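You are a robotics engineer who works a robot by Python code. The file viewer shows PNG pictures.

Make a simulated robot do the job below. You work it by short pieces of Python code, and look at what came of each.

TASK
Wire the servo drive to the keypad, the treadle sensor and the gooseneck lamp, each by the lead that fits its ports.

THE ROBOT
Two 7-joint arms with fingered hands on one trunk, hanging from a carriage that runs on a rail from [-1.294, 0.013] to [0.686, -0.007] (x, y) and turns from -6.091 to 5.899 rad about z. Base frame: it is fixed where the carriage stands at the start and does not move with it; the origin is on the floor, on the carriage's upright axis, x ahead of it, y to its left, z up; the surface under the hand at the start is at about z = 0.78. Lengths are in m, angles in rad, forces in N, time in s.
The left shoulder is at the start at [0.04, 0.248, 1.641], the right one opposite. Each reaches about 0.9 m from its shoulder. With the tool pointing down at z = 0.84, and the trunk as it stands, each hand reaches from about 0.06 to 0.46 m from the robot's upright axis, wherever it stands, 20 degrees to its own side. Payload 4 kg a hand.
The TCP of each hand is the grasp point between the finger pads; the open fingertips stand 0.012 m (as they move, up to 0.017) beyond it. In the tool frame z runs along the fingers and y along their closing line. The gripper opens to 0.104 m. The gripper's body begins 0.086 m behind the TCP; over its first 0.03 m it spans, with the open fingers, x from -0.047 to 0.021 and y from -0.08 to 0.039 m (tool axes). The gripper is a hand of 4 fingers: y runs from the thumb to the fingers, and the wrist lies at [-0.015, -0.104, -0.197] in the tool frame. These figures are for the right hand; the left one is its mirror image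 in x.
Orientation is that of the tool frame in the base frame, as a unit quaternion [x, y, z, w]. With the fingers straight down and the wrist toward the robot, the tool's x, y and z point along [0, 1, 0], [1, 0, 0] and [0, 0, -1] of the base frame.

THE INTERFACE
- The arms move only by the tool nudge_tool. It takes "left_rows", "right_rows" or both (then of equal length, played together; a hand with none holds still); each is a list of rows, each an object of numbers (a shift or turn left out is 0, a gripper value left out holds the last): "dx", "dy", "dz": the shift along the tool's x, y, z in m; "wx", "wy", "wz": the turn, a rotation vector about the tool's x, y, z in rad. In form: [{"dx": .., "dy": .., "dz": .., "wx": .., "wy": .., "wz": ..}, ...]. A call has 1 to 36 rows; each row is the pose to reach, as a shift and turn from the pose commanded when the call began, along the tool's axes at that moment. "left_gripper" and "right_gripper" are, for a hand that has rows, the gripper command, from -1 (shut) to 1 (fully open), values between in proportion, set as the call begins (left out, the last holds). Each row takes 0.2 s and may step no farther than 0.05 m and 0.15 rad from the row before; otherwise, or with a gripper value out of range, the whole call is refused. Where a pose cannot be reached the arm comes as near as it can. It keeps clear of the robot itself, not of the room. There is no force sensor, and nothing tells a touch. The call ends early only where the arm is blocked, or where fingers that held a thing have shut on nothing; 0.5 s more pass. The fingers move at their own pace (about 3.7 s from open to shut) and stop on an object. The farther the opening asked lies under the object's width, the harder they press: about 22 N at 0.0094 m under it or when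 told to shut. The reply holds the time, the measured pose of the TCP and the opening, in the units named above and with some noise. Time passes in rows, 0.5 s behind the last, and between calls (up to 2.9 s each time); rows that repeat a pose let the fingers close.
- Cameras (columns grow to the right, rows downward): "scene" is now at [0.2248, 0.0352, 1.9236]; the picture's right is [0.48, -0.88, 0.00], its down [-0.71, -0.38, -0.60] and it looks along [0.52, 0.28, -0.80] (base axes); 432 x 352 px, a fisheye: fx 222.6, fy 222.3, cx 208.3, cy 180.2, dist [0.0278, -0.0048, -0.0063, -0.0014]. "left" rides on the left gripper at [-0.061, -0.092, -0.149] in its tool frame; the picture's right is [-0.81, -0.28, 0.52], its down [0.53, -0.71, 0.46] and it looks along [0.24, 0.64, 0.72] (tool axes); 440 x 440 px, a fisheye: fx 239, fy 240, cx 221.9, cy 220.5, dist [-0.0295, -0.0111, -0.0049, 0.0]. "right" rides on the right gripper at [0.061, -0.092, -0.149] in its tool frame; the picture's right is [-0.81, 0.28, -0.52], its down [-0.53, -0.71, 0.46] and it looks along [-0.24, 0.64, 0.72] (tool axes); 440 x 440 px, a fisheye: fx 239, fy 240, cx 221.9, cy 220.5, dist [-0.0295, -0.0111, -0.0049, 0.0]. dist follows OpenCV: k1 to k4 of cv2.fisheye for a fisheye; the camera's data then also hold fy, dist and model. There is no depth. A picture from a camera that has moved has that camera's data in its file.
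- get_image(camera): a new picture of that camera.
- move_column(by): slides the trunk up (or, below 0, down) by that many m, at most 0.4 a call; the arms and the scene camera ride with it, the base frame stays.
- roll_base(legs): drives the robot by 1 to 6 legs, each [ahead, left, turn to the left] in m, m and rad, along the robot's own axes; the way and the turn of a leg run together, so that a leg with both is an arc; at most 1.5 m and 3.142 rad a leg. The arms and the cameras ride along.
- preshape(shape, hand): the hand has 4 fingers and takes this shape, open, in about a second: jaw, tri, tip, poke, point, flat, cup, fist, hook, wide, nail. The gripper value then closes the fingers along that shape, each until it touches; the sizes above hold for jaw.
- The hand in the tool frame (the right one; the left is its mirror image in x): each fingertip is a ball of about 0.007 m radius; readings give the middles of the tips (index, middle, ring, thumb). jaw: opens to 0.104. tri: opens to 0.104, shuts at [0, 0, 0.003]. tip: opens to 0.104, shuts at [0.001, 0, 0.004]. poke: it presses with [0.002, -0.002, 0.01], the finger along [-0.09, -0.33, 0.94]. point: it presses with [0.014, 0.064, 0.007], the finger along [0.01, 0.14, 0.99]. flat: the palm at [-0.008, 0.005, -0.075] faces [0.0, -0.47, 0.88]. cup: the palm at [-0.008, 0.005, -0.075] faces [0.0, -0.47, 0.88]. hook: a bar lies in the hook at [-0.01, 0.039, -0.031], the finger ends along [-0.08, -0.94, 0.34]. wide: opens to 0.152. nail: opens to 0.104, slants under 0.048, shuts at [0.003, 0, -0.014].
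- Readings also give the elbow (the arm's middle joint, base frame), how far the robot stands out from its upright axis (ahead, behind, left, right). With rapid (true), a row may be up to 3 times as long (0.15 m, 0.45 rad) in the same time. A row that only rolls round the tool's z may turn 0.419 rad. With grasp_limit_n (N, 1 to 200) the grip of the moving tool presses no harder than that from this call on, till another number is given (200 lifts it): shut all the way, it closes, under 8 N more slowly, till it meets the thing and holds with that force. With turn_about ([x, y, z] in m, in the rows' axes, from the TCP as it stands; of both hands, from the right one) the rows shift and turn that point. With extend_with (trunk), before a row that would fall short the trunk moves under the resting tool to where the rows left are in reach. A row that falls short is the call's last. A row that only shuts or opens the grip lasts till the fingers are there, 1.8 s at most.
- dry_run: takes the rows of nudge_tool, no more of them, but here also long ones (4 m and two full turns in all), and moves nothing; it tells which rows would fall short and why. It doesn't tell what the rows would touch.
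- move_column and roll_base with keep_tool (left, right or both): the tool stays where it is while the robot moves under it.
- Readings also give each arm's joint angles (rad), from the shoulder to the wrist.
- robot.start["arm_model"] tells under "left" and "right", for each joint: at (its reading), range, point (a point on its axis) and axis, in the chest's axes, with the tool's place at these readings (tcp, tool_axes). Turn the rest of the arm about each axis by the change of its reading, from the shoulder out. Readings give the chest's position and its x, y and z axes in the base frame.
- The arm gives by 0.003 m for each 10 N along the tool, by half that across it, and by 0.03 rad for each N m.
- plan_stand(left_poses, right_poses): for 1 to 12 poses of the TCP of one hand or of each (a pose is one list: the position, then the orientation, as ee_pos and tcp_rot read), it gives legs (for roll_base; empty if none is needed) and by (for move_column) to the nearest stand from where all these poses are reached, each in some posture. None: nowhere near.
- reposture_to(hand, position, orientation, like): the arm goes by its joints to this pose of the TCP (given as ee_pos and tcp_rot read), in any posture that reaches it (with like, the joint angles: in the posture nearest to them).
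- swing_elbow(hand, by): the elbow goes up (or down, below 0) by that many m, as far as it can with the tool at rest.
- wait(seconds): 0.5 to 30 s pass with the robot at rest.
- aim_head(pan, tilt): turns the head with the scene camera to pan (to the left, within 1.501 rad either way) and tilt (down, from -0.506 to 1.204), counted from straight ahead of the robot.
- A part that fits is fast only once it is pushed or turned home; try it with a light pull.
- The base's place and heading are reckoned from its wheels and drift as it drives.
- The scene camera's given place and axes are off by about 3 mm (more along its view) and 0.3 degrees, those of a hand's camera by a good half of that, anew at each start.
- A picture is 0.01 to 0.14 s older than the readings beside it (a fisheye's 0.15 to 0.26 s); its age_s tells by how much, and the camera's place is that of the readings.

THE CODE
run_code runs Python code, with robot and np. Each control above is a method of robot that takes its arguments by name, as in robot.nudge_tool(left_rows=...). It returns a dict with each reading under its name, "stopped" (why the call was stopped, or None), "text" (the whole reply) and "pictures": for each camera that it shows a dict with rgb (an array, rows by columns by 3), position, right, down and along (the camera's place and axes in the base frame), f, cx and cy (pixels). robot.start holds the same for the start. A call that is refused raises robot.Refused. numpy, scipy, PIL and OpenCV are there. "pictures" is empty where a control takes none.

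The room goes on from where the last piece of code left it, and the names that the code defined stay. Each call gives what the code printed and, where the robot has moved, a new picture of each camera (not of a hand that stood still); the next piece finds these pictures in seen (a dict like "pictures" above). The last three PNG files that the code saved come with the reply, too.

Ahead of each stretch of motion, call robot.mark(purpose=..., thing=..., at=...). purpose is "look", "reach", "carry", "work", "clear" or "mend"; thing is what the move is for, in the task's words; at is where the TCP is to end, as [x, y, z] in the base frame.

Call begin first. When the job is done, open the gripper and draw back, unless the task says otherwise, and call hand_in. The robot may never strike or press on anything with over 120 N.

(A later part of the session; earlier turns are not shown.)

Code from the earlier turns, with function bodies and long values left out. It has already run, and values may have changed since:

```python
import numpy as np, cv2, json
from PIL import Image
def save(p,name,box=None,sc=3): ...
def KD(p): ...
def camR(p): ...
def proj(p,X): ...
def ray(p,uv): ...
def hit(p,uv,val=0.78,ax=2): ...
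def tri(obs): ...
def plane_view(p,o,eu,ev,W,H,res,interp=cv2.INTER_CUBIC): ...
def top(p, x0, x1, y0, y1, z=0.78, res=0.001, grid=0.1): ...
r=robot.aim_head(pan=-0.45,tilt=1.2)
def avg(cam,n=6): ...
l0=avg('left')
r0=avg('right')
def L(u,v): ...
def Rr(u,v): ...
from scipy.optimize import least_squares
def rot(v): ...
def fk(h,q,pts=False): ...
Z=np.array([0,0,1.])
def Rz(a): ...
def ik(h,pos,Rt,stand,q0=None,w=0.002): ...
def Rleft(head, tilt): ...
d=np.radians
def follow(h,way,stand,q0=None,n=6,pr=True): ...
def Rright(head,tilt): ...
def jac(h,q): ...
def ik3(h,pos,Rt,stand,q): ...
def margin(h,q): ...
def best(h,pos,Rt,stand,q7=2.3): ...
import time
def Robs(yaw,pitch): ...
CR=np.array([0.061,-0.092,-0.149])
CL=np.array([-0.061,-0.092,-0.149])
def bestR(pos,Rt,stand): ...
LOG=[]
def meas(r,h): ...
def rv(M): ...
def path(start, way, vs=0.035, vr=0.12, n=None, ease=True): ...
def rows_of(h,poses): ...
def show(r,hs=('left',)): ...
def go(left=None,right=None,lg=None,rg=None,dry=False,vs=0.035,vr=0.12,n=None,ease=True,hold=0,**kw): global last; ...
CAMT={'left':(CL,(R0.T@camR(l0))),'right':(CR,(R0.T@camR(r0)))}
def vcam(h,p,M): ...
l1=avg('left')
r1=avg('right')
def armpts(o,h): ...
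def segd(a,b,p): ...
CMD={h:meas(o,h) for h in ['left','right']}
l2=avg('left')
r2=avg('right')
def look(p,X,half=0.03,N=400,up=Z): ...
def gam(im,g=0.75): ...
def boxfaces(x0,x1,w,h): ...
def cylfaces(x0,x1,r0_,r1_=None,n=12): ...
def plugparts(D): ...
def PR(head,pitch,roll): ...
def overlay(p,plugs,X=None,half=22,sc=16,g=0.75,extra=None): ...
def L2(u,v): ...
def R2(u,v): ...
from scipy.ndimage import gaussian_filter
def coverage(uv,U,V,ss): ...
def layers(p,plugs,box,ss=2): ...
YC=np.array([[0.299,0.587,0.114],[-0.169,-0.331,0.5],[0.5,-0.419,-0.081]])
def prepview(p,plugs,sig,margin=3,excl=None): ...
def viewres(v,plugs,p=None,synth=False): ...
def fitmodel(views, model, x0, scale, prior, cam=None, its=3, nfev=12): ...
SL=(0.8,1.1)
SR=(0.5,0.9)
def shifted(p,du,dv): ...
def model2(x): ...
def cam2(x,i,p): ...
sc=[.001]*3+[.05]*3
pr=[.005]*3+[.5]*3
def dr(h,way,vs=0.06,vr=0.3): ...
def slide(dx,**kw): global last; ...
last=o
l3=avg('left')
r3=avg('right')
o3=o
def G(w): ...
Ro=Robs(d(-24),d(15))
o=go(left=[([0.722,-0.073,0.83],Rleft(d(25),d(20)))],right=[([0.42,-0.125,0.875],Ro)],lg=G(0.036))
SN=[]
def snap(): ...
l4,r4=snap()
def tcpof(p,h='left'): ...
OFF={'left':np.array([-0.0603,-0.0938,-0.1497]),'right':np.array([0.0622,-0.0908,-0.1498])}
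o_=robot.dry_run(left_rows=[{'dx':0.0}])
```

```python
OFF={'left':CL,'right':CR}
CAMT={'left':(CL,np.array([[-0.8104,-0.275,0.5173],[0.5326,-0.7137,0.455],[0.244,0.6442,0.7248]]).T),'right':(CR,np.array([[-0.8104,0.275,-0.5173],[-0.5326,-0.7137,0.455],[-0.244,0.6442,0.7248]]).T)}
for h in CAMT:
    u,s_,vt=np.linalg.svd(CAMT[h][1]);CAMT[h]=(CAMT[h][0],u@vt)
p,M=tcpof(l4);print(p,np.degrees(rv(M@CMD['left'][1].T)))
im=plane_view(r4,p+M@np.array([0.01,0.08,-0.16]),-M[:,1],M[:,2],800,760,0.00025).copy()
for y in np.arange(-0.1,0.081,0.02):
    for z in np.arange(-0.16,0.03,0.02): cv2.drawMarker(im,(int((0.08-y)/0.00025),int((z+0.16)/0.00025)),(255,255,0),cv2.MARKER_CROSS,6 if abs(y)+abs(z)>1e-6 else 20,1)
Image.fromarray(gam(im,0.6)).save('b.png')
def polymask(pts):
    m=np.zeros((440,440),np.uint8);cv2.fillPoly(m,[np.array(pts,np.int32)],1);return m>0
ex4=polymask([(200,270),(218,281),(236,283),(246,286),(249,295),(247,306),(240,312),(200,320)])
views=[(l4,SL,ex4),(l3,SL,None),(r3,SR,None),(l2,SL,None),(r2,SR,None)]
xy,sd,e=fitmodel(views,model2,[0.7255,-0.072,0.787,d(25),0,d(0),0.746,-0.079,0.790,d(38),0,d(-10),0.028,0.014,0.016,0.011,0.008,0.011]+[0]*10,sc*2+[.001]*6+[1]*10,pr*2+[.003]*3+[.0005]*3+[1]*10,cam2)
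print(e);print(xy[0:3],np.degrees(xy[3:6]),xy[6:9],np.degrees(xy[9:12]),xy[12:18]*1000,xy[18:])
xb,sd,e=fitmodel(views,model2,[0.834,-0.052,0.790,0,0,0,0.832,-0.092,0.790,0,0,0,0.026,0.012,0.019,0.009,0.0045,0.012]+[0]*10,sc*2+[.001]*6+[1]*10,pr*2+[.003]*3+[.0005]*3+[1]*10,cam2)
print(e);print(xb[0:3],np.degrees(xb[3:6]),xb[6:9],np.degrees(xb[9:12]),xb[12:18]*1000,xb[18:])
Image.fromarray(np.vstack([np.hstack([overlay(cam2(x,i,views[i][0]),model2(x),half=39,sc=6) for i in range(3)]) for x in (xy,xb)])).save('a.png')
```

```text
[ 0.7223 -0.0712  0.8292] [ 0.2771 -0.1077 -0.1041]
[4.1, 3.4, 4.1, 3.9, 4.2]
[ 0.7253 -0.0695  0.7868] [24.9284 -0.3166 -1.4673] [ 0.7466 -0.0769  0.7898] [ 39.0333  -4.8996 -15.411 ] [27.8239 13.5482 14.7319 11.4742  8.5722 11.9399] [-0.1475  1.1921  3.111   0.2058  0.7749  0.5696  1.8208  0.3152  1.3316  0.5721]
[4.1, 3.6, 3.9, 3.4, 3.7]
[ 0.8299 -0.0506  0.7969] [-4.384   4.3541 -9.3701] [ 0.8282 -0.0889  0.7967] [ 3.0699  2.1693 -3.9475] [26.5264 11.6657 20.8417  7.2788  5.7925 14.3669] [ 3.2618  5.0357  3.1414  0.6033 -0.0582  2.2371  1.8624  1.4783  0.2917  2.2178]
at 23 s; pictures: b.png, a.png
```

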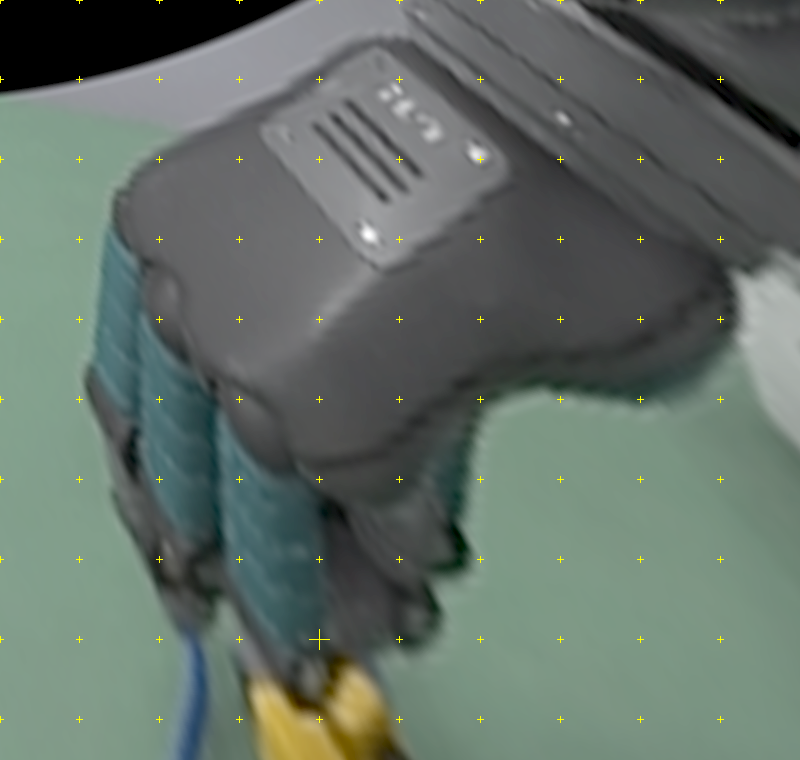

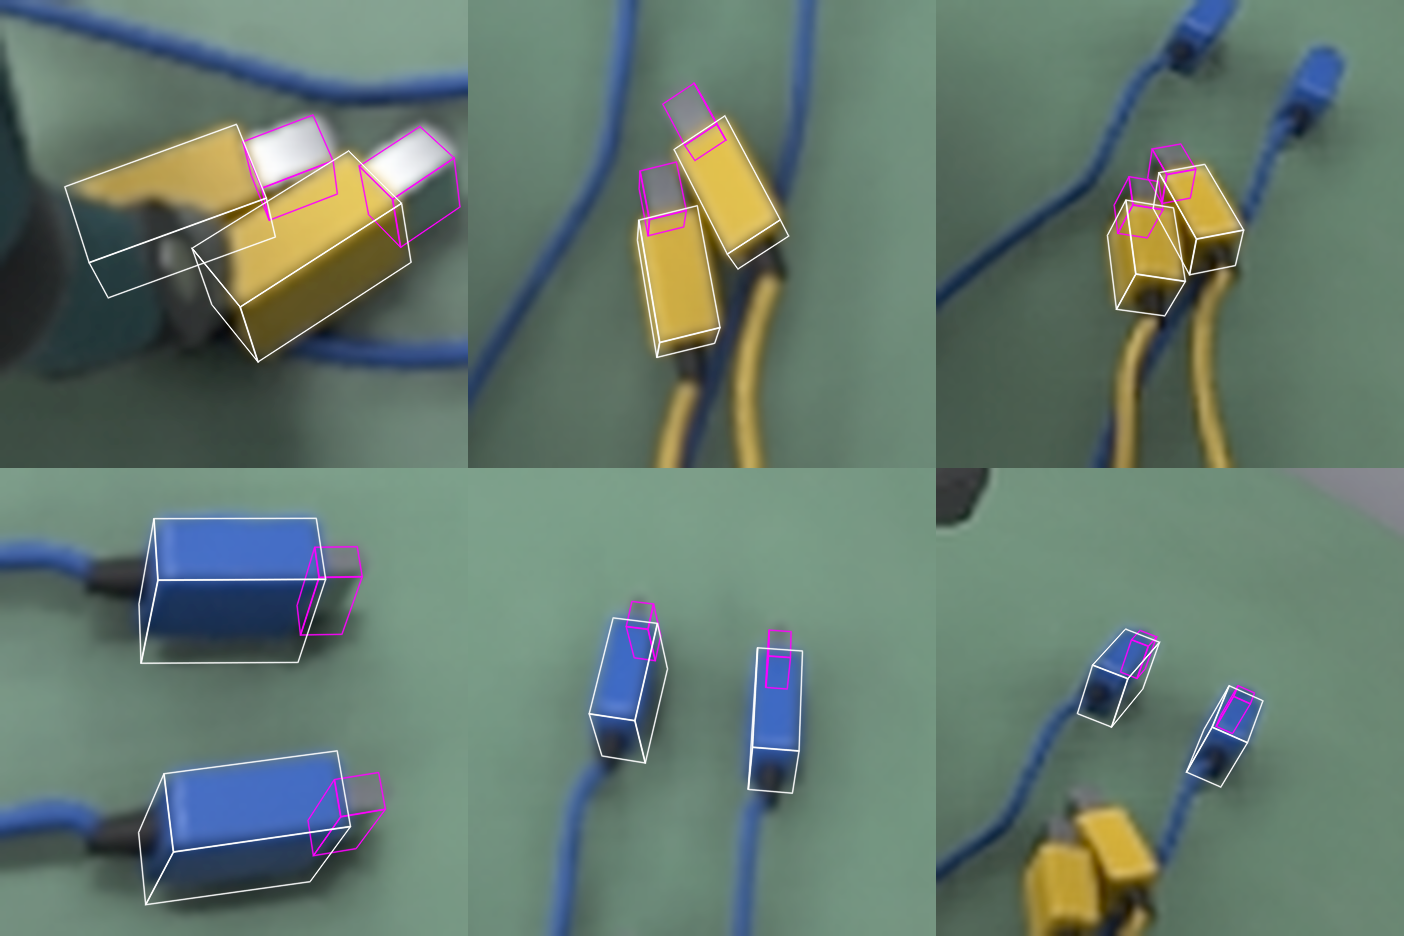

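```python
def cidx(p):
    if 'ci' not in p:
        I=p['f32'];m=(I[...,1]>I[...,0]+18)&(I[...,1]>I[...,2]+12)&(I[...,1]>70)
        tc=np.median(I[m],0);n=np.cross(tc,[1,1,1.]);n/=-n[2];p['ci']=I@n;p['cn']=n
    return p['ci']
def bodylayers(p,plugs,box,ss=2):
    u0,v0,u1,v1=box
    U,V=np.meshgrid(u0-0.5+(np.arange((u1-u0)*ss)+0.5)/ss,v0-0.5+(np.arange((v1-v0)*ss)+0.5)/ss)
    free=np.ones(U.shape);out=[]
    for pos,M,D in sorted(plugs,key=lambda q:np.linalg.norm(q[0]-p['position'])):
        cl=(p['position']-pos)@M;cx=cl[0];parts=plugparts(D)
        order=[0,1] if cx>D[0]/2 else ([2,1] if cx<-D[0]/2 else [1])
        for k in order:
            tot=np.zeros(U.shape);part=parts[k];Ls={}
            vis=[(j,Vv,n) for j,(Vv,n) in enumerate(part) if n@(cl-Vv.mean(0))>0]
            uv=proj(p,np.vstack([a[1] for a in vis])@M.T+pos);i0=0
            for j,Vv,n in vis:
                c=coverage(uv[i0:i0+len(Vv)],U,V,ss);i0+=len(Vv);tot+=c
                if k==1:
                    if len(part)==6 or j<2: Ls[j]=c
                    else: Ls[2]=Ls.get(2,0)+c;Ls[13]=Ls.get(13,0)+c*n[1];Ls[14]=Ls.get(14,0)+c*n[2]
            out+=[(l*free,j<10) for j,l in Ls.items()];free=free*(1-np.clip(tot,0,1))
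    A=np.stack([a for a,b in out],-1);H,W=U.shape
    return A.reshape(H//ss,ss,W//ss,ss,-1).mean((1,3)),np.array([b for a,b in out],float)
def prep2(p,plugs,sig,margin,excl):
    V=np.vstack([Vv@M.T+pos for pos,M,D in plugs for Vv,n in plugparts(D)[1]]);uv=proj(p,V);g=margin+3
    box=(max(0,int(uv[:,0].min())-g),max(0,int(uv[:,1].min())-g),min(440,int(uv[:,0].max())+g+2),min(440,int(uv[:,1].max())+g+2))
    m=np.zeros((box[3]-box[1],box[2]-box[0]),np.uint8)
    for pos,M,D in plugs:
        q=proj(p,np.vstack([Vv for Vv,n in plugparts(D)[1]])@M.T+pos)-box[:2];cv2.fillConvexPoly(m,cv2.convexHull(np.round(q).astype(np.int32)),1)
    I=cidx(p)[box[1]:box[3],box[0]:box[2]];m0=m>0
    m=cv2.dilate(m,cv2.getStructuringElement(cv2.MORPH_ELLIPSE,(2*margin+1,)*2))>0
    if excl is not None: ee=~excl[box[1]:box[3],box[0]:box[2]];m&=ee;m0&=ee
    return dict(box=box,m=m,I=I,sig=sig,w=np.ones(m.sum()),amp=I[m0].mean())
def res2(v,plugs,p,synth=False):
    A,isf=bodylayers(p,plugs,v['box']);B=gaussian_filter(A,(v['sig'],v['sig'],0),mode='nearest')
    Bm=B[v['m']]*v['w'][:,None];y=v['I'][v['m']]*v['w'];lam=0.3
    c=np.linalg.solve(Bm.T@Bm+lam*np.eye(len(isf)),Bm.T@y+lam*0.7*v['amp']*isf)
    return B@c if synth else Bm@c-y
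def fit2(views,model,x0,scale,prior,cam=None,its=3,nfev=8,xinit=None):
    x0=np.array(x0,float);x=x0.copy() if xinit is None else np.array(xinit,float);scale=np.array(scale,float);prior=np.array(prior,float)
    cam=cam or (lambda x,i,p:p)
    for v in views: cidx(v[0])
    for it in range(its):
        Vs=[prep2(cam(x,i,p),model(x),sg if it else 1.6,5 if it==0 else 3,ex) for i,(p,sg,ex) in enumerate(views)]
        if it>1:
            for i,v in enumerate(Vs): v['w']=1/np.sqrt(1+(res2(v,model(x),cam(x,i,views[i][0]))/15)**2)
        def f(z):
            xx=x+(z-10)*scale;pl=model(xx)
            return np.concatenate([res2(v,pl,cam(xx,i,views[i][0]))/15 for i,v in enumerate(Vs)]+[(xx-x0)/prior])
        s=least_squares(f,np.full(len(x),10.),diff_step=0.003,max_nfev=nfev,xtol=1e-4,ftol=1e-3)
        x=x+(s.x-10)*scale
    sd=np.sqrt(np.diag(np.linalg.inv(s.jac.T@s.jac)))*scale
    return x,sd,[float(np.round(np.sqrt((res2(v,model(x),cam(x,i,views[i][0]))**2).mean()),1)) for i,v in enumerate(Vs)]
SL=1.0;SR=0.8
allv=[l4,l3,r3,l2,r2,l1,r1,l0,r0]
def camS(n0): return lambda x,i,p: shifted(p,*x[n0+2*i:n0+2+2*i])
def sgm(p): return SL if any(p is q for q in (l0,l1,l2,l3)) or any(p is q[0] for q in SN) else SR
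t0=time.time();OBS={};FIT={}
for nm,x0,cy in [('blue1',[0.834,-0.05,0.790,0,0,0,0.026,0.011,0.018],0),('blue2',[0.832,-0.09,0.790,0,0,0,0.026,0.011,0.018],0),('red1',[0.783,0.133,0.786,d(22),0,0,0.028,0.012,0.012],1),('red2',[0.797,0.096,0.786,d(20),0,0,0.028,0.012,0.012],1)]:
    vs_=allv+([r4] if cy else []);n=len(vs_)
    md=lambda x:[(x[:3],PR(*x[3:6]),list(x[6:9])+[0.008,0.005,0.012,cy])]
    x,sd,e=fit2([(p,sgm(p),None) for p in vs_],md,x0+[0]*2*n,sc+[.001]*3+[1]*2*n,pr+[.003]*3+[3]*2*n,camS(9))
    FIT[nm]=x;OBS[nm]=[(p,proj(camS(9)(x,i,p),x[:3])[0]) for i,p in enumerate(vs_)]
    print(nm,x[:3],np.degrees(x[3:6]),x[6:9]*1000,np.round(x[9:],1),e,round(time.time()-t0))
```

```text
blue1 [ 0.8341 -0.0446  0.7819] [-0.1675 -1.0348  7.8445] [29.7784 11.3296 27.263 ] [ 1.7  1.3  4.9 -0.7  3.  -0.3  3.4 -0.9  3.2 -0.1  2.2 -0.3  1.4 -0.4  1.5 -2.4  1.  -0.1] [5.1, 6.0, 6.8, 6.3, 7.1, 4.2, 5.1, 6.2, 5.1] 12
blue2 [ 0.838  -0.0845  0.7791] [ 3.8444 -4.4908  1.9141] [31.4028 11.7212 26.9238] [-3.4  3.6  5.8  2.3  3.8  0.6  4.5  1.2  4.1  0.4  2.5  1.8  1.5  0.9  3.1 -2.1  0.4  1.1] [4.9, 5.7, 6.5, 6.4, 6.4, 4.7, 5.3, 6.4, 5.5] 23
red1 [0.78   0.134  0.7855] [22.398   0.7674 23.7459] [28.9993 13.9936 12.    ] [-0.8  0.9  3.2  0.6  0.9  0.4  1.9  0.6  1.4  0.4  1.   0.3  0.1  0.4  1.6 -1.2  0.1  0.6  0.7 -0.4] [2.1, 2.8, 4.4, 3.6, 4.9, 3.5, 4.0, 3.9, 2.9, 4.6] 39
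red2 [0.7959 0.1002 0.7845] [22.7043  0.3381  5.1051] [29.7603 14.2002 12.    ] [-1.5  2.   4.8  1.4  2.3  0.9  3.6  1.2  2.8  0.9  2.2  1.1  1.1  0.9  2.8 -1.7  0.6  1.1  2.1 -0.4] [2.3, 3.4, 4.5, 3.4, 4.9, 3.3, 4.1, 3.7, 3.2, 5.0] 57
at 23 s; pictures: none, as the robot has not moved
```

```python
def cishow(p,X,half=40,sc=8):
    c=np.round(proj(p,X)[0]).astype(int);u0,v0=c-half
    a=np.pad(cidx(p),100)[v0+100:v0+100+2*half,u0+100:u0+100+2*half]
    return cv2.resize(np.clip(128+a,0,255).astype(np.uint8),None,fx=sc,fy=sc,interpolation=cv2.INTER_NEAREST)
Image.fromarray(np.vstack([np.hstack([cishow(p,X) for p in (l4,r3)]) for X in ([0.83,-0.07,0.79],[0.735,-0.07,0.79])])).save('a.png')
print(l4['cn'],r3['cn'])
print(np.round(l4['f32'][248:282,355]).astype(int).T);print(np.round(cidx(l4)[248:282,355]))
```

```text
[ 0.625  0.375 -1.   ] [ 0.6786  0.3214 -1.    ]
[[ 94  92  90  91  89  81  66  49  46  46  46  46  46  47  49  47  32  16  12  13  14  13  14  13  13  15  22  26  29  38  48  56  60  62]
 [128 126 124 124 124 117 103  88  85  85  85  85  84  84  85  79  60  39  31  30  30  30  29  28  28  28  32  35  39  50  63  73  79  82]
 [107 105 104 107 118 138 157 170 180 184 184 183 182 181 178 164 131  94  72  65  63  60  59  57  54  48  42  36  36  44  55  63  68  71]]
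[  -0.   -0.   -0.   -4.  -16.  -43.  -78. -106. -119. -123. -123. -123. -122. -120. -116. -105.  -89.  -69.  -53.  -45.  -43.  -41.  -40.  -39.  -35.  -28.
  -16.   -7.   -3.   -2.   -1.   -1.   -1.   -1.]
at 23 s; pictures: a.png
```

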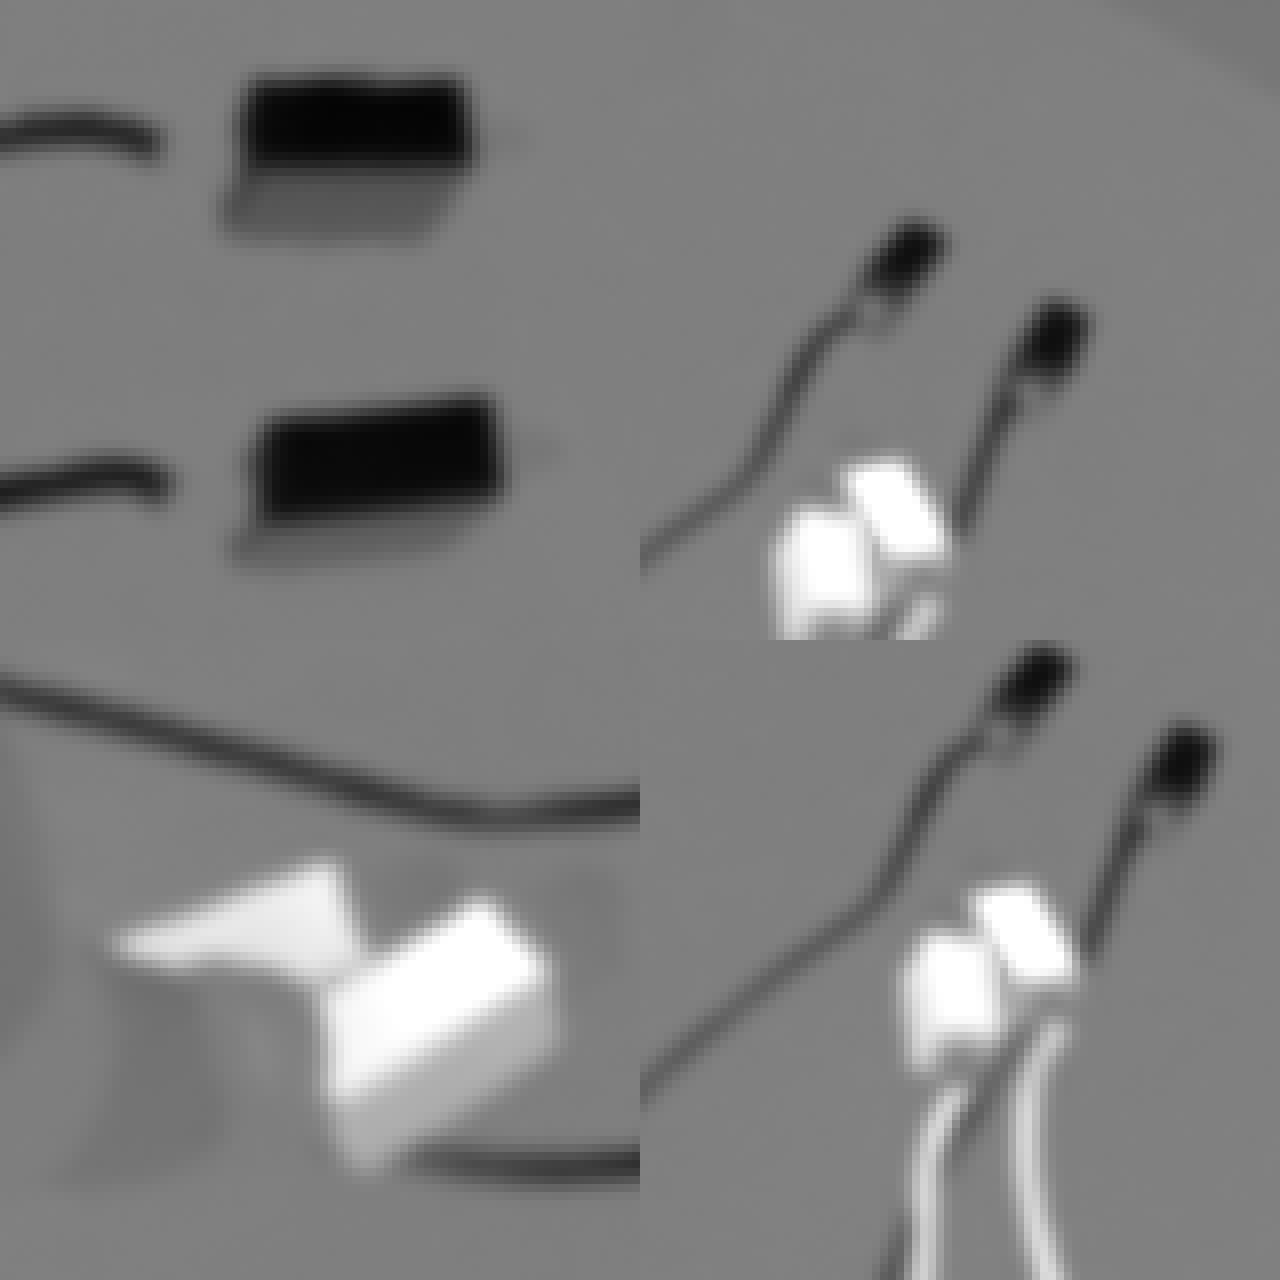

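```python
def res2(v,plugs,p,synth=False):
    A,isf=bodylayers(p,plugs,v['box']);B=gaussian_filter(A,(v['sig'],v['sig'],0),mode='nearest')
    Bm=B[v['m']]*v['w'][:,None];y=v['I'][v['m']]*v['w'];lam=0.1
    c=np.linalg.solve(Bm.T@Bm+lam*np.eye(len(isf)),Bm.T@y+lam*0.5*v['amp']*isf)
    return (B@c,c) if synth else Bm@c-y
md=lambda x:[(x[:3],PR(*x[3:6]),list(x[6:9])+[0.008,0.005,0.012,0])]
for p,x0 in ((l4,[0.836,-0.049,0.789,0,0,0,0.027,0.011,0.017]),(r3,[0.834,-0.051,0.789,0,0,0,0.027,0.011,0.017]),(l3,[0.834,-0.054,0.789,0,0,0,0.027,0.011,0.017])):
    for sg in (1.0,1.15,1.3,1.45):
        x,sd,e=fit2([(p,sg,None)],md,x0,sc+[.001]*3,[.005,.005,.0005,.5,.1,.1]+[.003]*3)
        print(sg,x[:3],np.degrees(x[3:6]),x[6:9]*1000,e,res2(prep2(p,md(x),sg,3,None),md(x),p,True)[1])
```

```text
1.0 [ 0.8353 -0.0496  0.789 ] [-3.6746  2.3255  1.9789] [27.5348 10.8856 21.0714] [4.2] [ -78.9434  -42.7072 -119.3784]
1.15 [ 0.8353 -0.0495  0.789 ] [-3.763   2.483   2.2564] [27.4096 10.8985 21.1865] [3.5] [ -87.8023  -42.3919 -120.4998]
1.3 [ 0.8355 -0.0495  0.789 ] [-4.1217  3.095   2.2857] [27.2332 10.922  21.1196] [3.0] [-104.3959  -41.9887 -121.6623]
1.45 [ 0.8356 -0.0495  0.7889] [-3.9998  2.8805  1.6283] [27.184  11.001  20.5868] [2.8] [-115.7815  -41.621  -122.9857]
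1.0 [ 0.8345 -0.0498  0.789 ] [-0.0582  0.3189  6.5685] [28.4447 11.1718 21.7212] [5.0] [ -71.0119 -109.8891 -108.9609]
1.15 [ 0.8344 -0.0497  0.789 ] [-0.3531 -0.5255  7.0666] [28.1935 10.8956 22.0432] [4.8] [ -77.0503 -113.1863 -114.259 ]
1.3 [ 0.8343 -0.0496  0.789 ] [-0.7952 -1.4962  7.6254] [28.3317 10.8151 22.111 ] [4.8] [ -82.3061  -98.1544 -119.5711]
1.45 [ 0.8338 -0.0494  0.789 ] [-1.1446 -1.8515  8.1277] [28.2034 10.5036 22.7238] [5.1] [ -85.9127  -85.9794 -126.7685]
1.0 [ 0.8317 -0.0526  0.7891] [ 0.9657 -6.068   6.805 ] [31.0967 11.3623 25.2536] [6.6] [ -45.8142  -97.2152 -120.3526]
1.15 [ 0.8317 -0.0527  0.789 ] [ 0.3171 -7.3482  5.9058] [31.7585 11.4791 24.5236] [6.3] [ -46.1505 -148.4784 -122.7047]
1.3 [ 0.8317 -0.0529  0.7891] [ 0.6697 -6.6944  5.7076] [31.0632 11.1365 25.1614] [5.9] [ -49.1315 -179.6879 -125.9475]
1.45 [ 0.8315 -0.0529  0.789 ] [ 0.6806 -8.7468  5.8168] [31.9656 10.9448 25.0473] [6.1] [ -49.9425 -190.0628 -129.6095]
at 23 s; pictures: none, as the robot has not moved
```

```python
def cmp(p,plugs,sg,ex=None,N=330):
    v=prep2(p,plugs,sg,3,ex);s_=res2(v,plugs,p,True)[0];k=N/max(s_.shape)
    ims=[cv2.resize(np.clip(128+a*0.7,0,255).astype(np.uint8),None,fx=k,fy=k,interpolation=cv2.INTER_NEAREST) for a in (v['I'],s_,(v['I']-s_)*v['m']*4)]
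    return np.hstack([np.pad(a,((0,N+2-a.shape[0]),(0,N+2-a.shape[1]))) for a in ims])
a=cmp(l3,md(x),1.3)
x2=np.array([0.8355,-0.0495,0.789,d(-4),d(3),d(2),0.0272,0.011,0.021])
Image.fromarray(np.vstack([a,cmp(l4,md(x2),1.3)])).save('a.png')
```

```text
at 23 s; pictures: a.png
```

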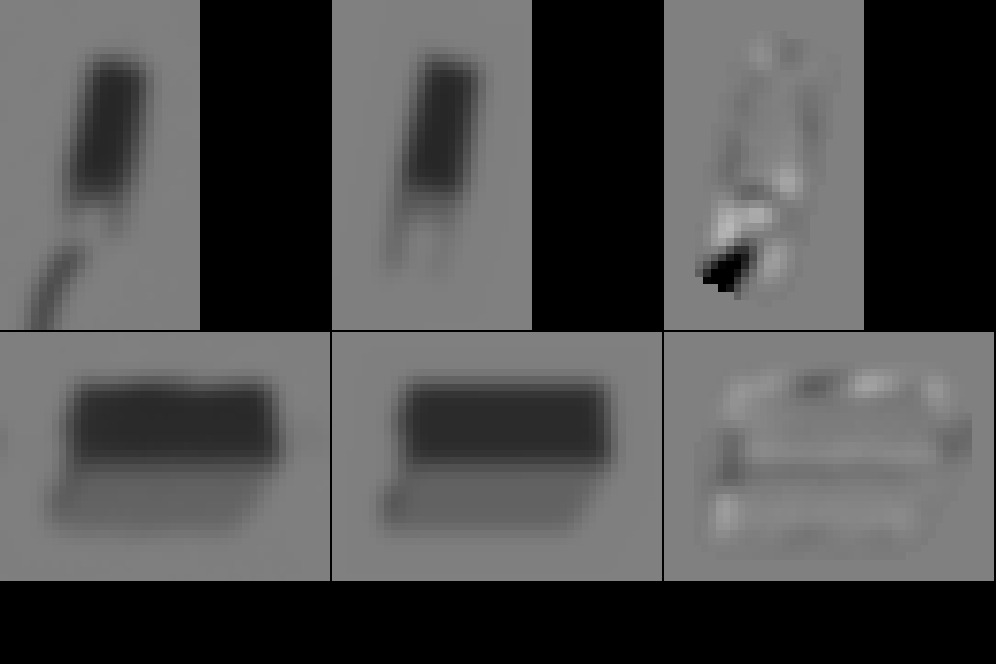

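```python
_prep2=prep2
def prep2(p,plugs,sig,margin,excl):
    v=_prep2(p,plugs,sig,margin,excl);b=v['box'];U,V=np.meshgrid(np.arange(b[0],b[2]),np.arange(b[1],b[3]))
    for pos,M,D in plugs:
        X=pos-M[:,0]*(D[0]/2+0.011);c=proj(p,X)[0];rad=0.004*239/np.linalg.norm(X-p['position'])+2.2
        v['m']=v['m']&(np.hypot(U-c[0],V-c[1])>rad)
    v['w']=np.ones(v['m'].sum());return v
SL=1.4;SR=1.2
for nm,x0,cy in [('blue1',[0.834,-0.05,0.790,0,0,0,0.027,0.011,0.020],0),('blue2',[0.832,-0.09,0.790,0,0,0,0.027,0.011,0.020],0),('red1',[0.783,0.133,0.786,d(22),0,0,0.028,0.013,0.012],1),('red2',[0.797,0.096,0.786,d(22),0,0,0.028,0.013,0.012],1)]:
    vs_=allv+([r4] if cy else []);n=len(vs_)
    md=lambda x:[(x[:3],PR(*x[3:6]),list(x[6:9])+[0.008,0.005,0.012,cy])]
    x,sd,e=fit2([(p,sgm(p),None) for p in vs_],md,x0+[0]*2*n,sc+[.001]*3+[1]*2*n,[.002]*3+[.2,.1,.1]+[.002]*3+[3]*2*n,camS(9))
    FIT[nm]=x;OBS[nm]=[(p,proj(camS(9)(x,i,p),x[:3])[0]) for i,p in enumerate(vs_)]
    print(nm,x[:3],np.degrees(x[3:6]),x[6:9]*1000,e)
def portobs(p,X,half=0.013,res=0.00025,img=False):
    X=np.array(X,float);N=int(2*half/res)+1;q=dict(p);q['rgb']=p['f32']@YC[0].astype(np.float32)
    for it in range(4):
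        a=plane_view(q,X+[half,0,half],[-1,0,0],[0,0,-1],N,N,res)
        bg=np.percentile(a,70);c0=a[N//4:3*N//4,N//4:3*N//4];mn=c0.min();iy,ix=np.unravel_index(c0.argmin(),c0.shape)
        w=np.clip(((bg-a)/(bg-mn)-0.3)/0.3,0,1);nl,lab=cv2.connectedComponents((w>0).astype(np.uint8));w=w*(lab==lab[iy+N//4,ix+N//4])
        U,V=np.meshgrid(np.arange(N),np.arange(N));cu=(w*U).sum()/w.sum();cv=(w*V).sum()/w.sum()
        X=X+[half-cu*res,0,half-cv*res]
    size=np.sqrt(12*np.array([(w*(U-cu)**2).sum(),(w*(V-cv)**2).sum()])/w.sum())*res*1000
    if img: return np.clip(a*1.4,0,255).astype(np.uint8)
    return proj(p,X)[0],X,size
PORT={'kp':[0.887,-0.267,0.822],'drL':[0.712,-0.265,0.82],'drT':[0.637,-0.264,0.82],'drK':[0.56,-0.263,0.82],'trd':[0.401,-0.26,0.822],'lamp':[0.238,-0.259,0.82]}
ims=[]
for nm,vs_ in [('kp',[l0,r2,r3,r4]),('drL',[l0,r2,r3,r4]),('drT',[l0,r2,r4]),('trd',[r2,r3,r4]),('lamp',[r2,r4])]:
    OBS[nm]=[]
    for p in vs_:
        uv,X,sz=portobs(p,PORT[nm]);OBS[nm].append((p,uv));print(nm,X,np.round(sz,1));ims.append(portobs(p,X,img=True))
Image.fromarray(np.vstack([np.hstack(ims[:8]),np.hstack(ims[8:16])])).resize((1260,315)).save('a.png')
```

```text
blue1 [ 0.8347 -0.0509  0.7889] [-3.1342  1.66    0.4972] [27.381  11.1308 20.0611] [2.9, 2.5, 2.7, 2.0, 3.1, 1.6, 1.6, 1.6, 1.2]
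blue2 [ 0.8313 -0.0919  0.7906] [ 2.108   1.2886 -0.296 ] [27.2268 11.1708 20.2239] [2.7, 2.2, 2.2, 2.4, 2.5, 1.7, 1.3, 1.9, 0.9]
red1 [0.7816 0.1321 0.7849] [21.1752  1.0078  1.1897] [28.6269 12.3296 12.    ] [1.1, 1.0, 1.4, 1.3, 1.9, 2.1, 0.8, 0.9, 0.9, 1.6]
red2 [0.7961 0.0949 0.7856] [21.6147  0.6498  1.9442] [29.0398 12.2798 12.    ] [1.3, 2.4, 1.4, 1.4, 2.0, 1.2, 1.3, 0.9, 0.8, 1.8]
kp [ 0.8891 -0.267   0.8205] [15.5  9.8]
kp [ 0.893  -0.267   0.8212] [15.   6.9]
kp [ 0.8936 -0.267   0.8198] [15.3  6.6]
kp [ 0.8985 -0.267   0.821 ] [13.7  6.7]
drL [ 0.7114 -0.265   0.8211] [8.  8.8]
drL [ 0.7133 -0.265   0.8211] [6.8 7.2]
drL [ 0.7132 -0.265   0.8197] [6.8 6.7]
drL [ 0.7168 -0.265   0.8215] [6.9 6.9]
drT [ 0.6352 -0.264   0.8217] [12.7  9.5]
drT [ 0.6364 -0.264   0.8215] [12.8  9.4]
drT [ 0.6389 -0.264   0.8221] [13.3  9.5]
trd [ 0.4008 -0.26    0.8227] [13.7  9.7]
trd [ 0.3998 -0.26    0.8211] [13.8  9.7]
trd [ 0.4093 -0.26    0.8228] [22.8 22.7]
lamp [ 0.2376 -0.259   0.8217] [6.3 5.9]
lamp [ 0.2381 -0.259   0.8238] [6.1 6. ]
at 23 s; pictures: a.png
```

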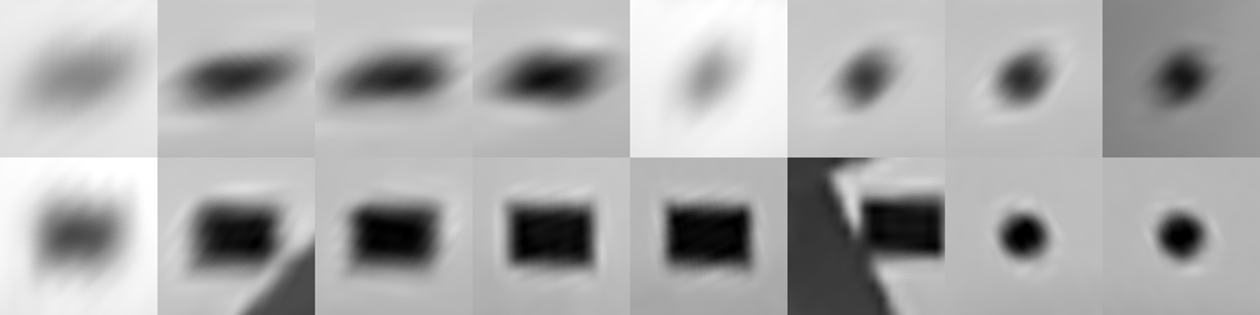

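```python
OBS['trd']=OBS['trd'][:2]
VID=0
def tag(p,h,st):
    global VID
    p['h']=h;p['st']=st;p['id']=VID;VID+=1
for p,h,st in [(l0,'left',0),(r0,'right',0),(l1,'left',0),(r1,'right',0),(l2,'left',1),(r2,'right',1),(l3,'left',2),(r3,'right',2),(l4,'left',2),(r4,'right',2)]: tag(p,h,st)
STAND=2;STC={0:[0,0,0],1:[0.106,0,0],2:[0.167,0,0]}
CAL={'left':np.zeros(6),'right':np.zeros(6)};STO={};VO={}
def cal(p,CAL_=None,STO_=None,VO_=None,view=False):
    C_=CAL if CAL_ is None else CAL_;S_=STO if STO_ is None else STO_;V_=(VO if view else {}) if VO_ is None else VO_
    q=dict(p);M=camR(p);c=C_[p['h']]+V_.get(p['id'],np.zeros(6))
    pos=p['position']+M@c[:3];M=M@rot(c[3:])
    if p['st'] in S_:
        s=S_[p['st']];Rr_=Rz(s[3]);cc=np.array(STC[p['st']]);pos=Rr_@(pos-cc)+cc+s[:3];M=Rr_@M
    q['position']=pos;q['right'],q['down'],q['along']=M.T;return q
def BA(sp=0.0004,sr=0.0008,pr_=True):
    global CAL,STO,VO,PTS
    names=list(OBS);ids=sorted({p['id'] for n in names for p,uv in OBS[n]});sts=sorted({p['st'] for n in names for p,uv in OBS[n]}-{STAND})
    byv={}
    for k,n in enumerate(names):
        for p,uv in OBS[n]: byv.setdefault(p['id'],[p,[],[]]);byv[p['id']][1].append(k);byv[p['id']][2].append(uv)
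    X0=np.array([PORT[n] if n in PORT else tri(OBS[n])[0] for n in names])
    def un(x):
        C_={'left':x[:6],'right':x[6:12]};i=12;S_={s:x[i+4*k:i+4*k+4] for k,s in enumerate(sts)};i+=4*len(sts)
        V_={s:x[i+6*k:i+6*k+6] for k,s in enumerate(ids)};i+=6*len(ids);return C_,S_,V_,X0+x[i:].reshape(-1,3)
    prior=np.r_[[.0017,.0017,.0025,.003,.003,.003]*2,[.003,.003,.0007,.005]*len(sts),([sp]*3+[sr]*3)*len(ids),[0.02]*3*len(names)]
    def f(z):
        C_,S_,V_,X=un(z*prior)
        return np.concatenate([((proj(cal(p,C_,S_,V_),X[k])-np.array(uv))/0.2).ravel() for p,k,uv in byv.values()]+[z])
    s=least_squares(f,np.zeros(len(prior)),loss='soft_l1',f_scale=2.5,max_nfev=20);sd=np.sqrt(np.diag(np.linalg.inv(s.jac.T@s.jac)))*prior
    CAL,STO,VO,X=un(s.x*prior);PTS=dict(zip(names,X));sC,sS,sV,sX=un(sd)
    k=np.r_[[1000]*3,[57.3]*3]
    print('rms px',np.sqrt(np.mean(s.fun[:-len(prior)]**2))*0.2,'cost',s.cost,'evid',s.cost+0.5*np.linalg.slogdet(s.jac.T@s.jac)[1])
    if pr_:
        for h in CAL: print(h,np.round(CAL[h]*k,2),'sd',np.round(sC[h]*k,2))
        for a in STO: print('stand',a,np.round(STO[a]*k[:4],2))
        for a in list(VO)[-10:]: print('view',a,np.round(VO[a]*k,2))
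        for n,x_,s_ in zip(names,X,sX-X0): print(n,x_,np.round(s_*1000,1))
for sp,sr in [(0.0001,0.0002),(0.0004,0.0008),(0.0008,0.001),(0.0008,0.003)]: BA(sp,sr,False)
BA()
```

```text
rms px 0.19965992481934813 cost 70.53664589803542 evid 212.09325460459348
rms px 0.08246816649239554 cost 24.94067731894577 evid 178.30439745848184
rms px 0.06658083148893586 cost 15.920067479995506 evid 176.78345518826444
rms px 0.048295509751657834 cost 8.206964750930961 evid 180.87198732292683
rms px 0.08246816649239554 cost 24.94067731894577 evid 178.30439745848184
left [-2.12  1.18  0.39 -0.02  0.18  0.05] sd [0.95 1.03 1.43 0.1  0.12 0.12]
right [ 1.07 -0.4   1.37 -0.11 -0.04 -0.03] sd [1.14 1.13 1.41 0.12 0.1  0.1 ]
stand 0 [ 0.44 -1.18 -0.17  0.03]
stand 1 [ 0.68 -0.37  0.11  0.05]
view 0 [-0.04  0.17  0.1  -0.03 -0.01  0.01]
view 1 [-0.15 -0.16 -0.2   0.03 -0.04  0.01]
view 2 [ 0.14  0.03  0.05 -0.    0.01 -0.  ]
view 3 [ 0.34  0.07  0.08 -0.02  0.05  0.02]
view 4 [ 0.44 -0.05 -0.1   0.    0.04  0.  ]
view 5 [-0.34 -0.03 -0.27  0.02 -0.02 -0.04]
view 6 [-0.64 -0.21  0.04  0.   -0.05 -0.03]
view 7 [ 0.27 -0.23 -0.2   0.02  0.03 -0.06]
view 8 [-0.07  0.12 -0.07  0.02  0.02  0.03]
view 9 [-0.04  0.34  0.76 -0.06 -0.01  0.07]
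blue1 [ 0.8333 -0.0517  0.79  ] [0.7 0.7 1.8]
blue2 [ 0.8314 -0.0922  0.7898] [0.7 0.7 1.8]
red1 [0.7781 0.1291 0.7866] [0.6 0.7 1.7]
red2 [0.7925 0.092  0.7868] [0.6 0.7 1.7]
kp [ 0.8825 -0.2625  0.825 ] [2.5 1.5 2.2]
drL [ 0.7071 -0.2607  0.8253] [1.9 1.6 2.3]
drT [ 0.6318 -0.2597  0.826 ] [1.8 1.8 2.4]
trd [ 0.4017 -0.2561  0.8273] [1.2 2.4 2.9]
lamp [ 0.2473 -0.2481  0.8351] [4.6 5.9 6.6]
at 23 s; pictures: none, as the robot has not moved
```

```python
def tipcirc(p,h,o_,k,src=None,rad=0.007):
    tp,M=tcpof(src or p,h);X=tp+M@np.array(o_[h+'_fingertips'][k]);q=cal(p)
    a=X-q['position'];a/=np.linalg.norm(a);e1=np.cross(a,Z);e1/=np.linalg.norm(e1);e2=np.cross(a,e1)
    return X,[X+rad*(np.cos(t)*e1+np.sin(t)*e2) for t in np.linspace(0,2*np.pi,30)]
ims=[]
for p,h,o_,k in [(l0,'left',r,0),(l0,'left',r,3),(l3,'left',o3,0),(l4,'left',l4['o'],0),(r0,'right',r,0),(r0,'right',r,3),(r4,'right',r4['o'],0),(l4,'left',l4['o'],3)]:
    X,c=tipcirc(p,h,o_,k);ims.append(overlay(cal(p),[],X,half=17,sc=10,g=0.55,extra=[c]))
Image.fromarray(np.vstack([np.hstack(ims[:4]),np.hstack(ims[4:])])).save('a.png')
```

```text
at 23 s; pictures: a.png
```

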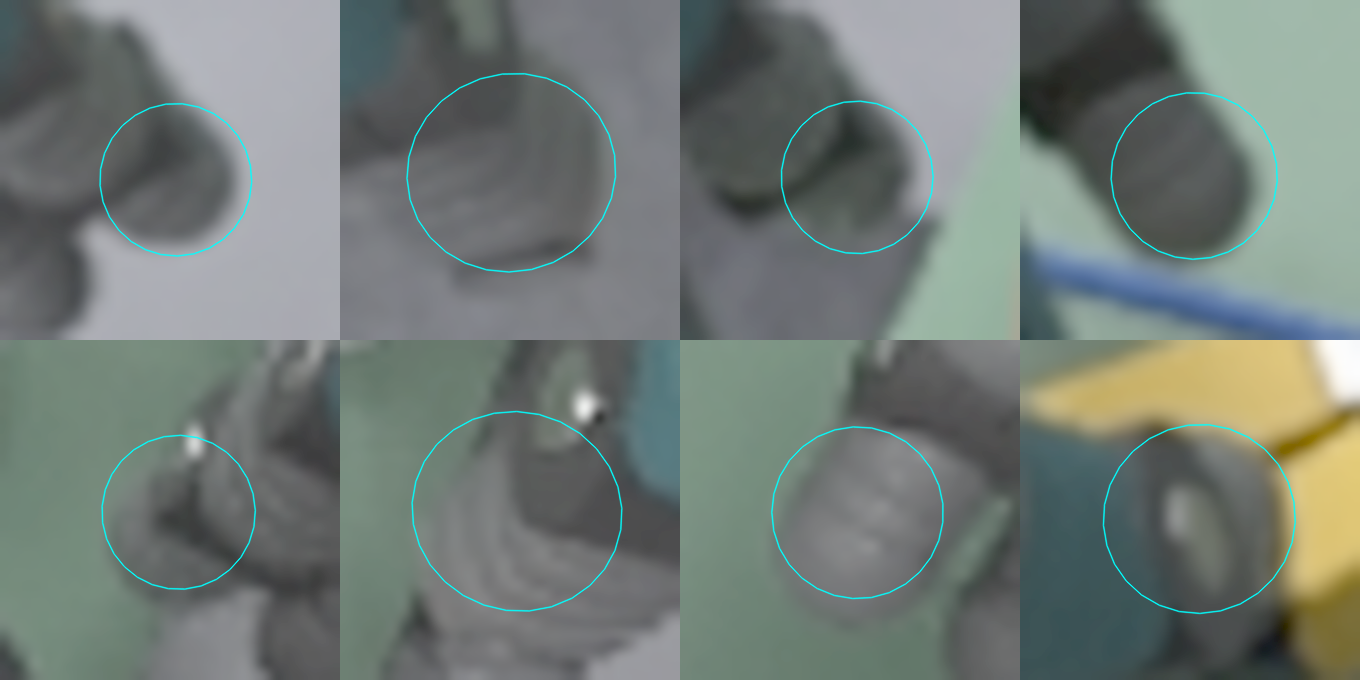

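```python
TIPOBS=[]
for p,h,o_,k,dl in [(l4,'left',l4['o'],0,(-1.6,-0.3)),(l0,'left',r,3,(-1.2,0.0)),(r4,'right',r4['o'],0,(-0.2,1.4)),(r0,'right',r,3,(0.4,1.2))]:
    X,c=tipcirc(p,h,o_,k);TIPOBS.append((p,X,proj(cal(p,STO_={}),X)[0]+dl))
def BA(sp=0.0006,sr=0.0008,pr_=True,nv=6):
    global CAL,STO,VO,PTS
    names=[n for n in OBS if len(OBS[n])];ids=sorted({p['id'] for n in names for p,uv in OBS[n]});sts=sorted({p['st'] for n in names for p,uv in OBS[n]}-{STAND})
    byv={}
    for k,n in enumerate(names):
        for p,uv in OBS[n]: byv.setdefault(p['id'],[p,[],[]]);byv[p['id']][1].append(k);byv[p['id']][2].append(uv)
    X0=np.array([PORT[n] if n in PORT else tri(OBS[n])[0] for n in names])
    def un(x):
        C_={'left':x[:6],'right':x[6:12]};i=12;S_={s:x[i+4*k:i+4*k+4] for k,s in enumerate(sts)};i+=4*len(sts)
        V_={s:x[i+6*k:i+6*k+6] for k,s in enumerate(ids)};i+=6*len(ids);return C_,S_,V_,X0+x[i:].reshape(-1,3)
    prior=np.r_[[.0017,.0017,.0025,.003,.003,.003]*2,[.003,.003,.0007,.005]*len(sts),([sp]*3+[sr]*3)*len(ids),[0.02]*3*len(names)]
    def f(z):
        C_,S_,V_,X=un(z*prior)
        return np.concatenate([((proj(cal(p,C_,S_,V_),X[k])-np.array(uv))/0.15).ravel() for p,k,uv in byv.values()]+[(proj(cal(p,C_,{},V_),Xt)[0]-uv)/0.9 for p,Xt,uv in TIPOBS]+[z])
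    s=least_squares(f,np.zeros(len(prior)),loss='soft_l1',f_scale=2.5,max_nfev=12);sd=np.sqrt(np.diag(np.linalg.inv(s.jac.T@s.jac)))*prior
    CAL,STO,VO,X=un(s.x*prior);PTS=dict(zip(names,X));sC,sS,sV,sX=un(sd)
    k=np.r_[[1000]*3,[57.3]*3]
    print('rms px',np.sqrt(np.mean(s.fun[:-len(prior)]**2))*0.15,'cost',s.cost)
    if pr_:
        for h in CAL: print(h,np.round(CAL[h]*k,2),'sd',np.round(sC[h]*k,2))
        for a in list(VO)[-nv:]: print('view',a,np.round(VO[a]*k,2))
        for n,x_,s_ in zip(names,X,sX-X0):
            if n in PORT: print(n,x_,np.round(s_*1000,1))
BA();print({n:PTS[n] for n in FIT})
views=[(cal(p,view=True),sgm(p),ex4 if p is l4 else None) for p in (l4,l3,r3,l2,r2,r1)]
def mdY(x): return [(x[0:3],PR(*x[3:6]),list(x[12:15])+[0.0115,0.008,0.0117]),(x[6:9],PR(*x[9:12]),list(x[12:15])+[0.0115,0.008,0.0117])]
xy,sd,e=fit2(views,mdY,[0.724,-0.071,0.788,d(25),0,0,0.745,-0.078,0.791,d(39),d(-5),d(-15),0.028,0.0135,0.016],sc*2+[.001]*3,pr*2+[.003]*3)
print(e);print(xy[0:3],np.degrees(xy[3:6]),xy[6:9],np.degrees(xy[9:12]),xy[12:15]*1000)
Image.fromarray(np.hstack([overlay(views[i][0],mdY(xy),half=39,sc=6) for i in range(3)])).save('a.png')
```

```text
rms px 0.06218947986741642 cost 26.321650013349917
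left [-1.2   1.4   0.95  0.01  0.14 -0.02] sd [0.63 0.73 0.99 0.1  0.1  0.11]
right [ 1.25 -1.31  1.78 -0.14 -0.03 -0.08] sd [0.59 0.83 1.1  0.12 0.1  0.09]
view 4 [ 0.55 -0.17 -0.1   0.01  0.02  0.  ]
view 5 [-0.41  0.04 -0.37  0.01 -0.01 -0.02]
view 6 [-1.15 -0.5  -0.02 -0.   -0.04 -0.05]
view 7 [ 0.39 -0.44 -0.17  0.    0.03 -0.08]
view 8 [ 0.01  0.3  -0.24  0.03  0.03  0.04]
view 9 [-0.15  0.27  1.17 -0.03 -0.02  0.08]
kp [ 0.8837 -0.2623  0.8247] [2.  1.1 1.6]
drL [ 0.708  -0.2605  0.8253] [1.6 1.2 1.6]
drT [ 0.6326 -0.2595  0.8261] [1.5 1.4 1.8]
trd [ 0.4029 -0.2567  0.827 ] [0.7 1.9 2.3]
lamp [ 0.2458 -0.2522  0.831 ] [3.9 5.2 5.9]
{'blue1': array([ 0.834 , -0.0516,  0.7898]), 'blue2': array([ 0.832 , -0.092 ,  0.7897]), 'red1': array([0.7787, 0.129 , 0.7864]), 'red2': array([0.7931, 0.092 , 0.7866])}
[4.6, 5.9, 5.1, 5.7, 5.5, 4.5]
[ 0.7253 -0.0722  0.7872] [24.5416  1.7259 -7.0144] [ 0.7461 -0.0794  0.7903] [ 37.8091  -4.629  -15.5241] [27.1095 13.9257 13.8207]
at 23 s; pictures: a.png
```

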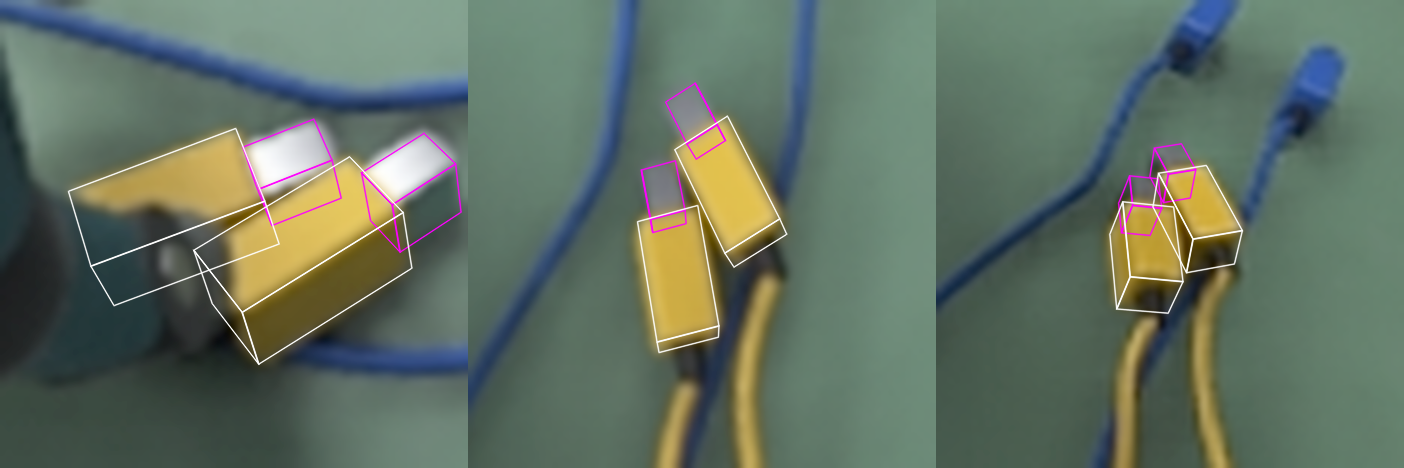

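```python
pl=mdY(xy)[1];q=views[0][0]
Xn=pl[0]+pl[1][:,0]*0.014
ims=[overlay(q,[],Xn,half=20,sc=12,g=0.55),overlay(q,[pl],Xn,half=20,sc=12,g=0.55),overlay(q,[(pl[0],pl[1],pl[2][:4]+[0.008,0.0073])],Xn,half=20,sc=12,g=0.55)]
Image.fromarray(np.hstack(ims)).save('a.png')
```

```text
at 23 s; pictures: a.png
```

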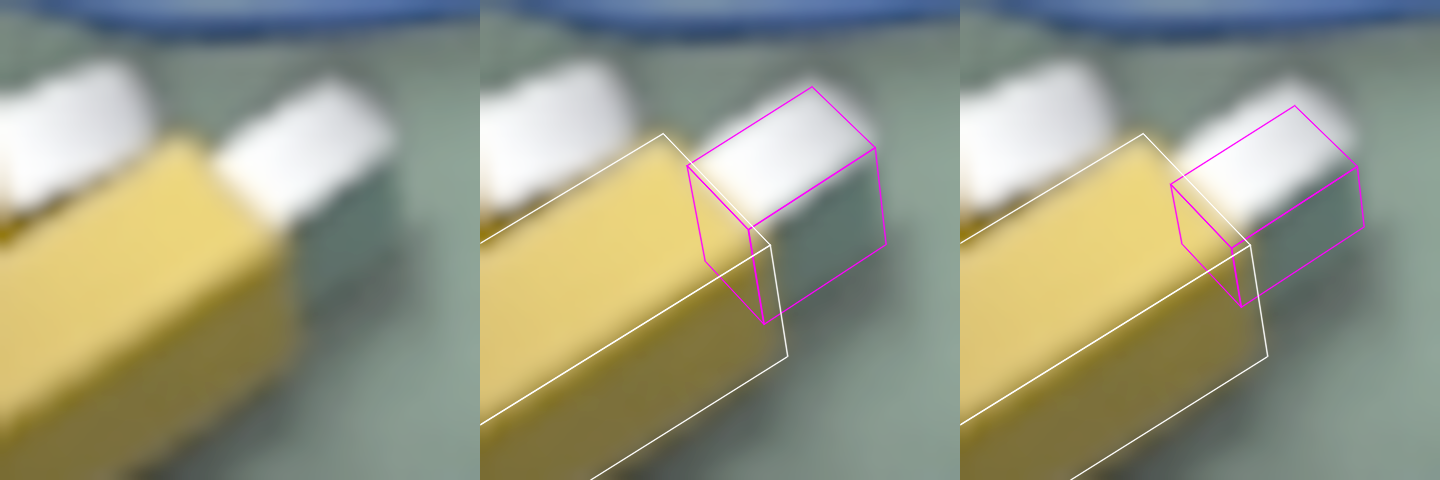

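```python
def sync(p,h='left'):
    tp,M=tcpof(p,h);CMD[h]=(tp,M)
sync(l4);sync(r4,'right')
ZT=0.780
def hv(head): return np.array([np.cos(head),np.sin(head),0]),np.array([-np.sin(head),np.cos(head),0])
def run(h,poses,g=None,dry=False,**kw):
    global last
    args={h+'_rows':rows_of(h,poses)}
    if dry:
        o_=robot.dry_run(**args);s_=o_['text'].split('\n')[0];print(len(poses),s_);return s_.startswith('every')
    if g is not None: args[h+'_gripper']=float(g)
    o_=robot.nudge_tool(**args,**kw);last=o_;CMD[h]=poses[-1];LOG.append((dict(CMD),o_));show(o_,[h]);return o_
hA=d(24.7);a,lt=hv(hA);M=Rleft(hA,d(20));A_=np.array([0.7253,-0.0722,0.7872])
th_t=np.array([0.0004,-0.0250,0.0028])
piv=np.array([A_[0],A_[1],ZT])+lt*0.007-a*0.001
def ball(X,z): return (piv+lt*X/1000+Z*z/1000-M@th_t,M)
A2=A_+lt*0.0143
hov=A2-a*0.014+Z*0.028
print(proj(cal(dict(vcam('left',hov,M),st=2)),[A2-a*0.014,A2,A2+a*0.014]))
poses=path(CMD['left'],[ball(-3,28)],n=3)+[ball(*b) for b in [(-3,23),(-3,20),(-3,20),(0.9,20.5),(5,20.4),(9.2,19.7),(13.5,18.7),(17,18.7),(23,21),(24,29)]]
poses+=path(poses[-1],[(hov,M)],n=4)
robot.mark(purpose="work",thing="yellow lead's plug (roll it flat to match the port)",at=[float(v) for v in ball(23,21)[0]])
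if run('left',poses,dry=True): o=run('left',poses)
l5,r5=snap()
Image.fromarray(gam(np.hstack([look(p,[0.73,-0.065,0.79],0.04,700) for p in (l5,r5)]))).save('a.png')
```

```text
[[232.1243 278.8074]
 [247.2547 273.1745]
 [262.2257 267.3986]]
17 every row is in reach
t 26.6 stopped None chest [0.1668, -0.0005, 1.4192] base [0.1656, -0.004, -0.982]
left [ 0.7066 -0.0675  0.8156] err [-0.  -2.4  0.4] mm [-0.25 -0.1   0.11] deg; open 0.0346 q [0.126, 0.047, 0.134, 1.222, -0.449, -1.892, 2.936] elbow [0.4498, 0.0522, 1.1013]
   tips [[-0.0002, 0.0249, 0.0039], [0.0092, -0.0047, -0.0463], [0.0249, -0.0066, -0.0548], [0.0004, -0.0252, 0.0028]]
snap 1
at 27 s; pictures: scene, left, a.png
```

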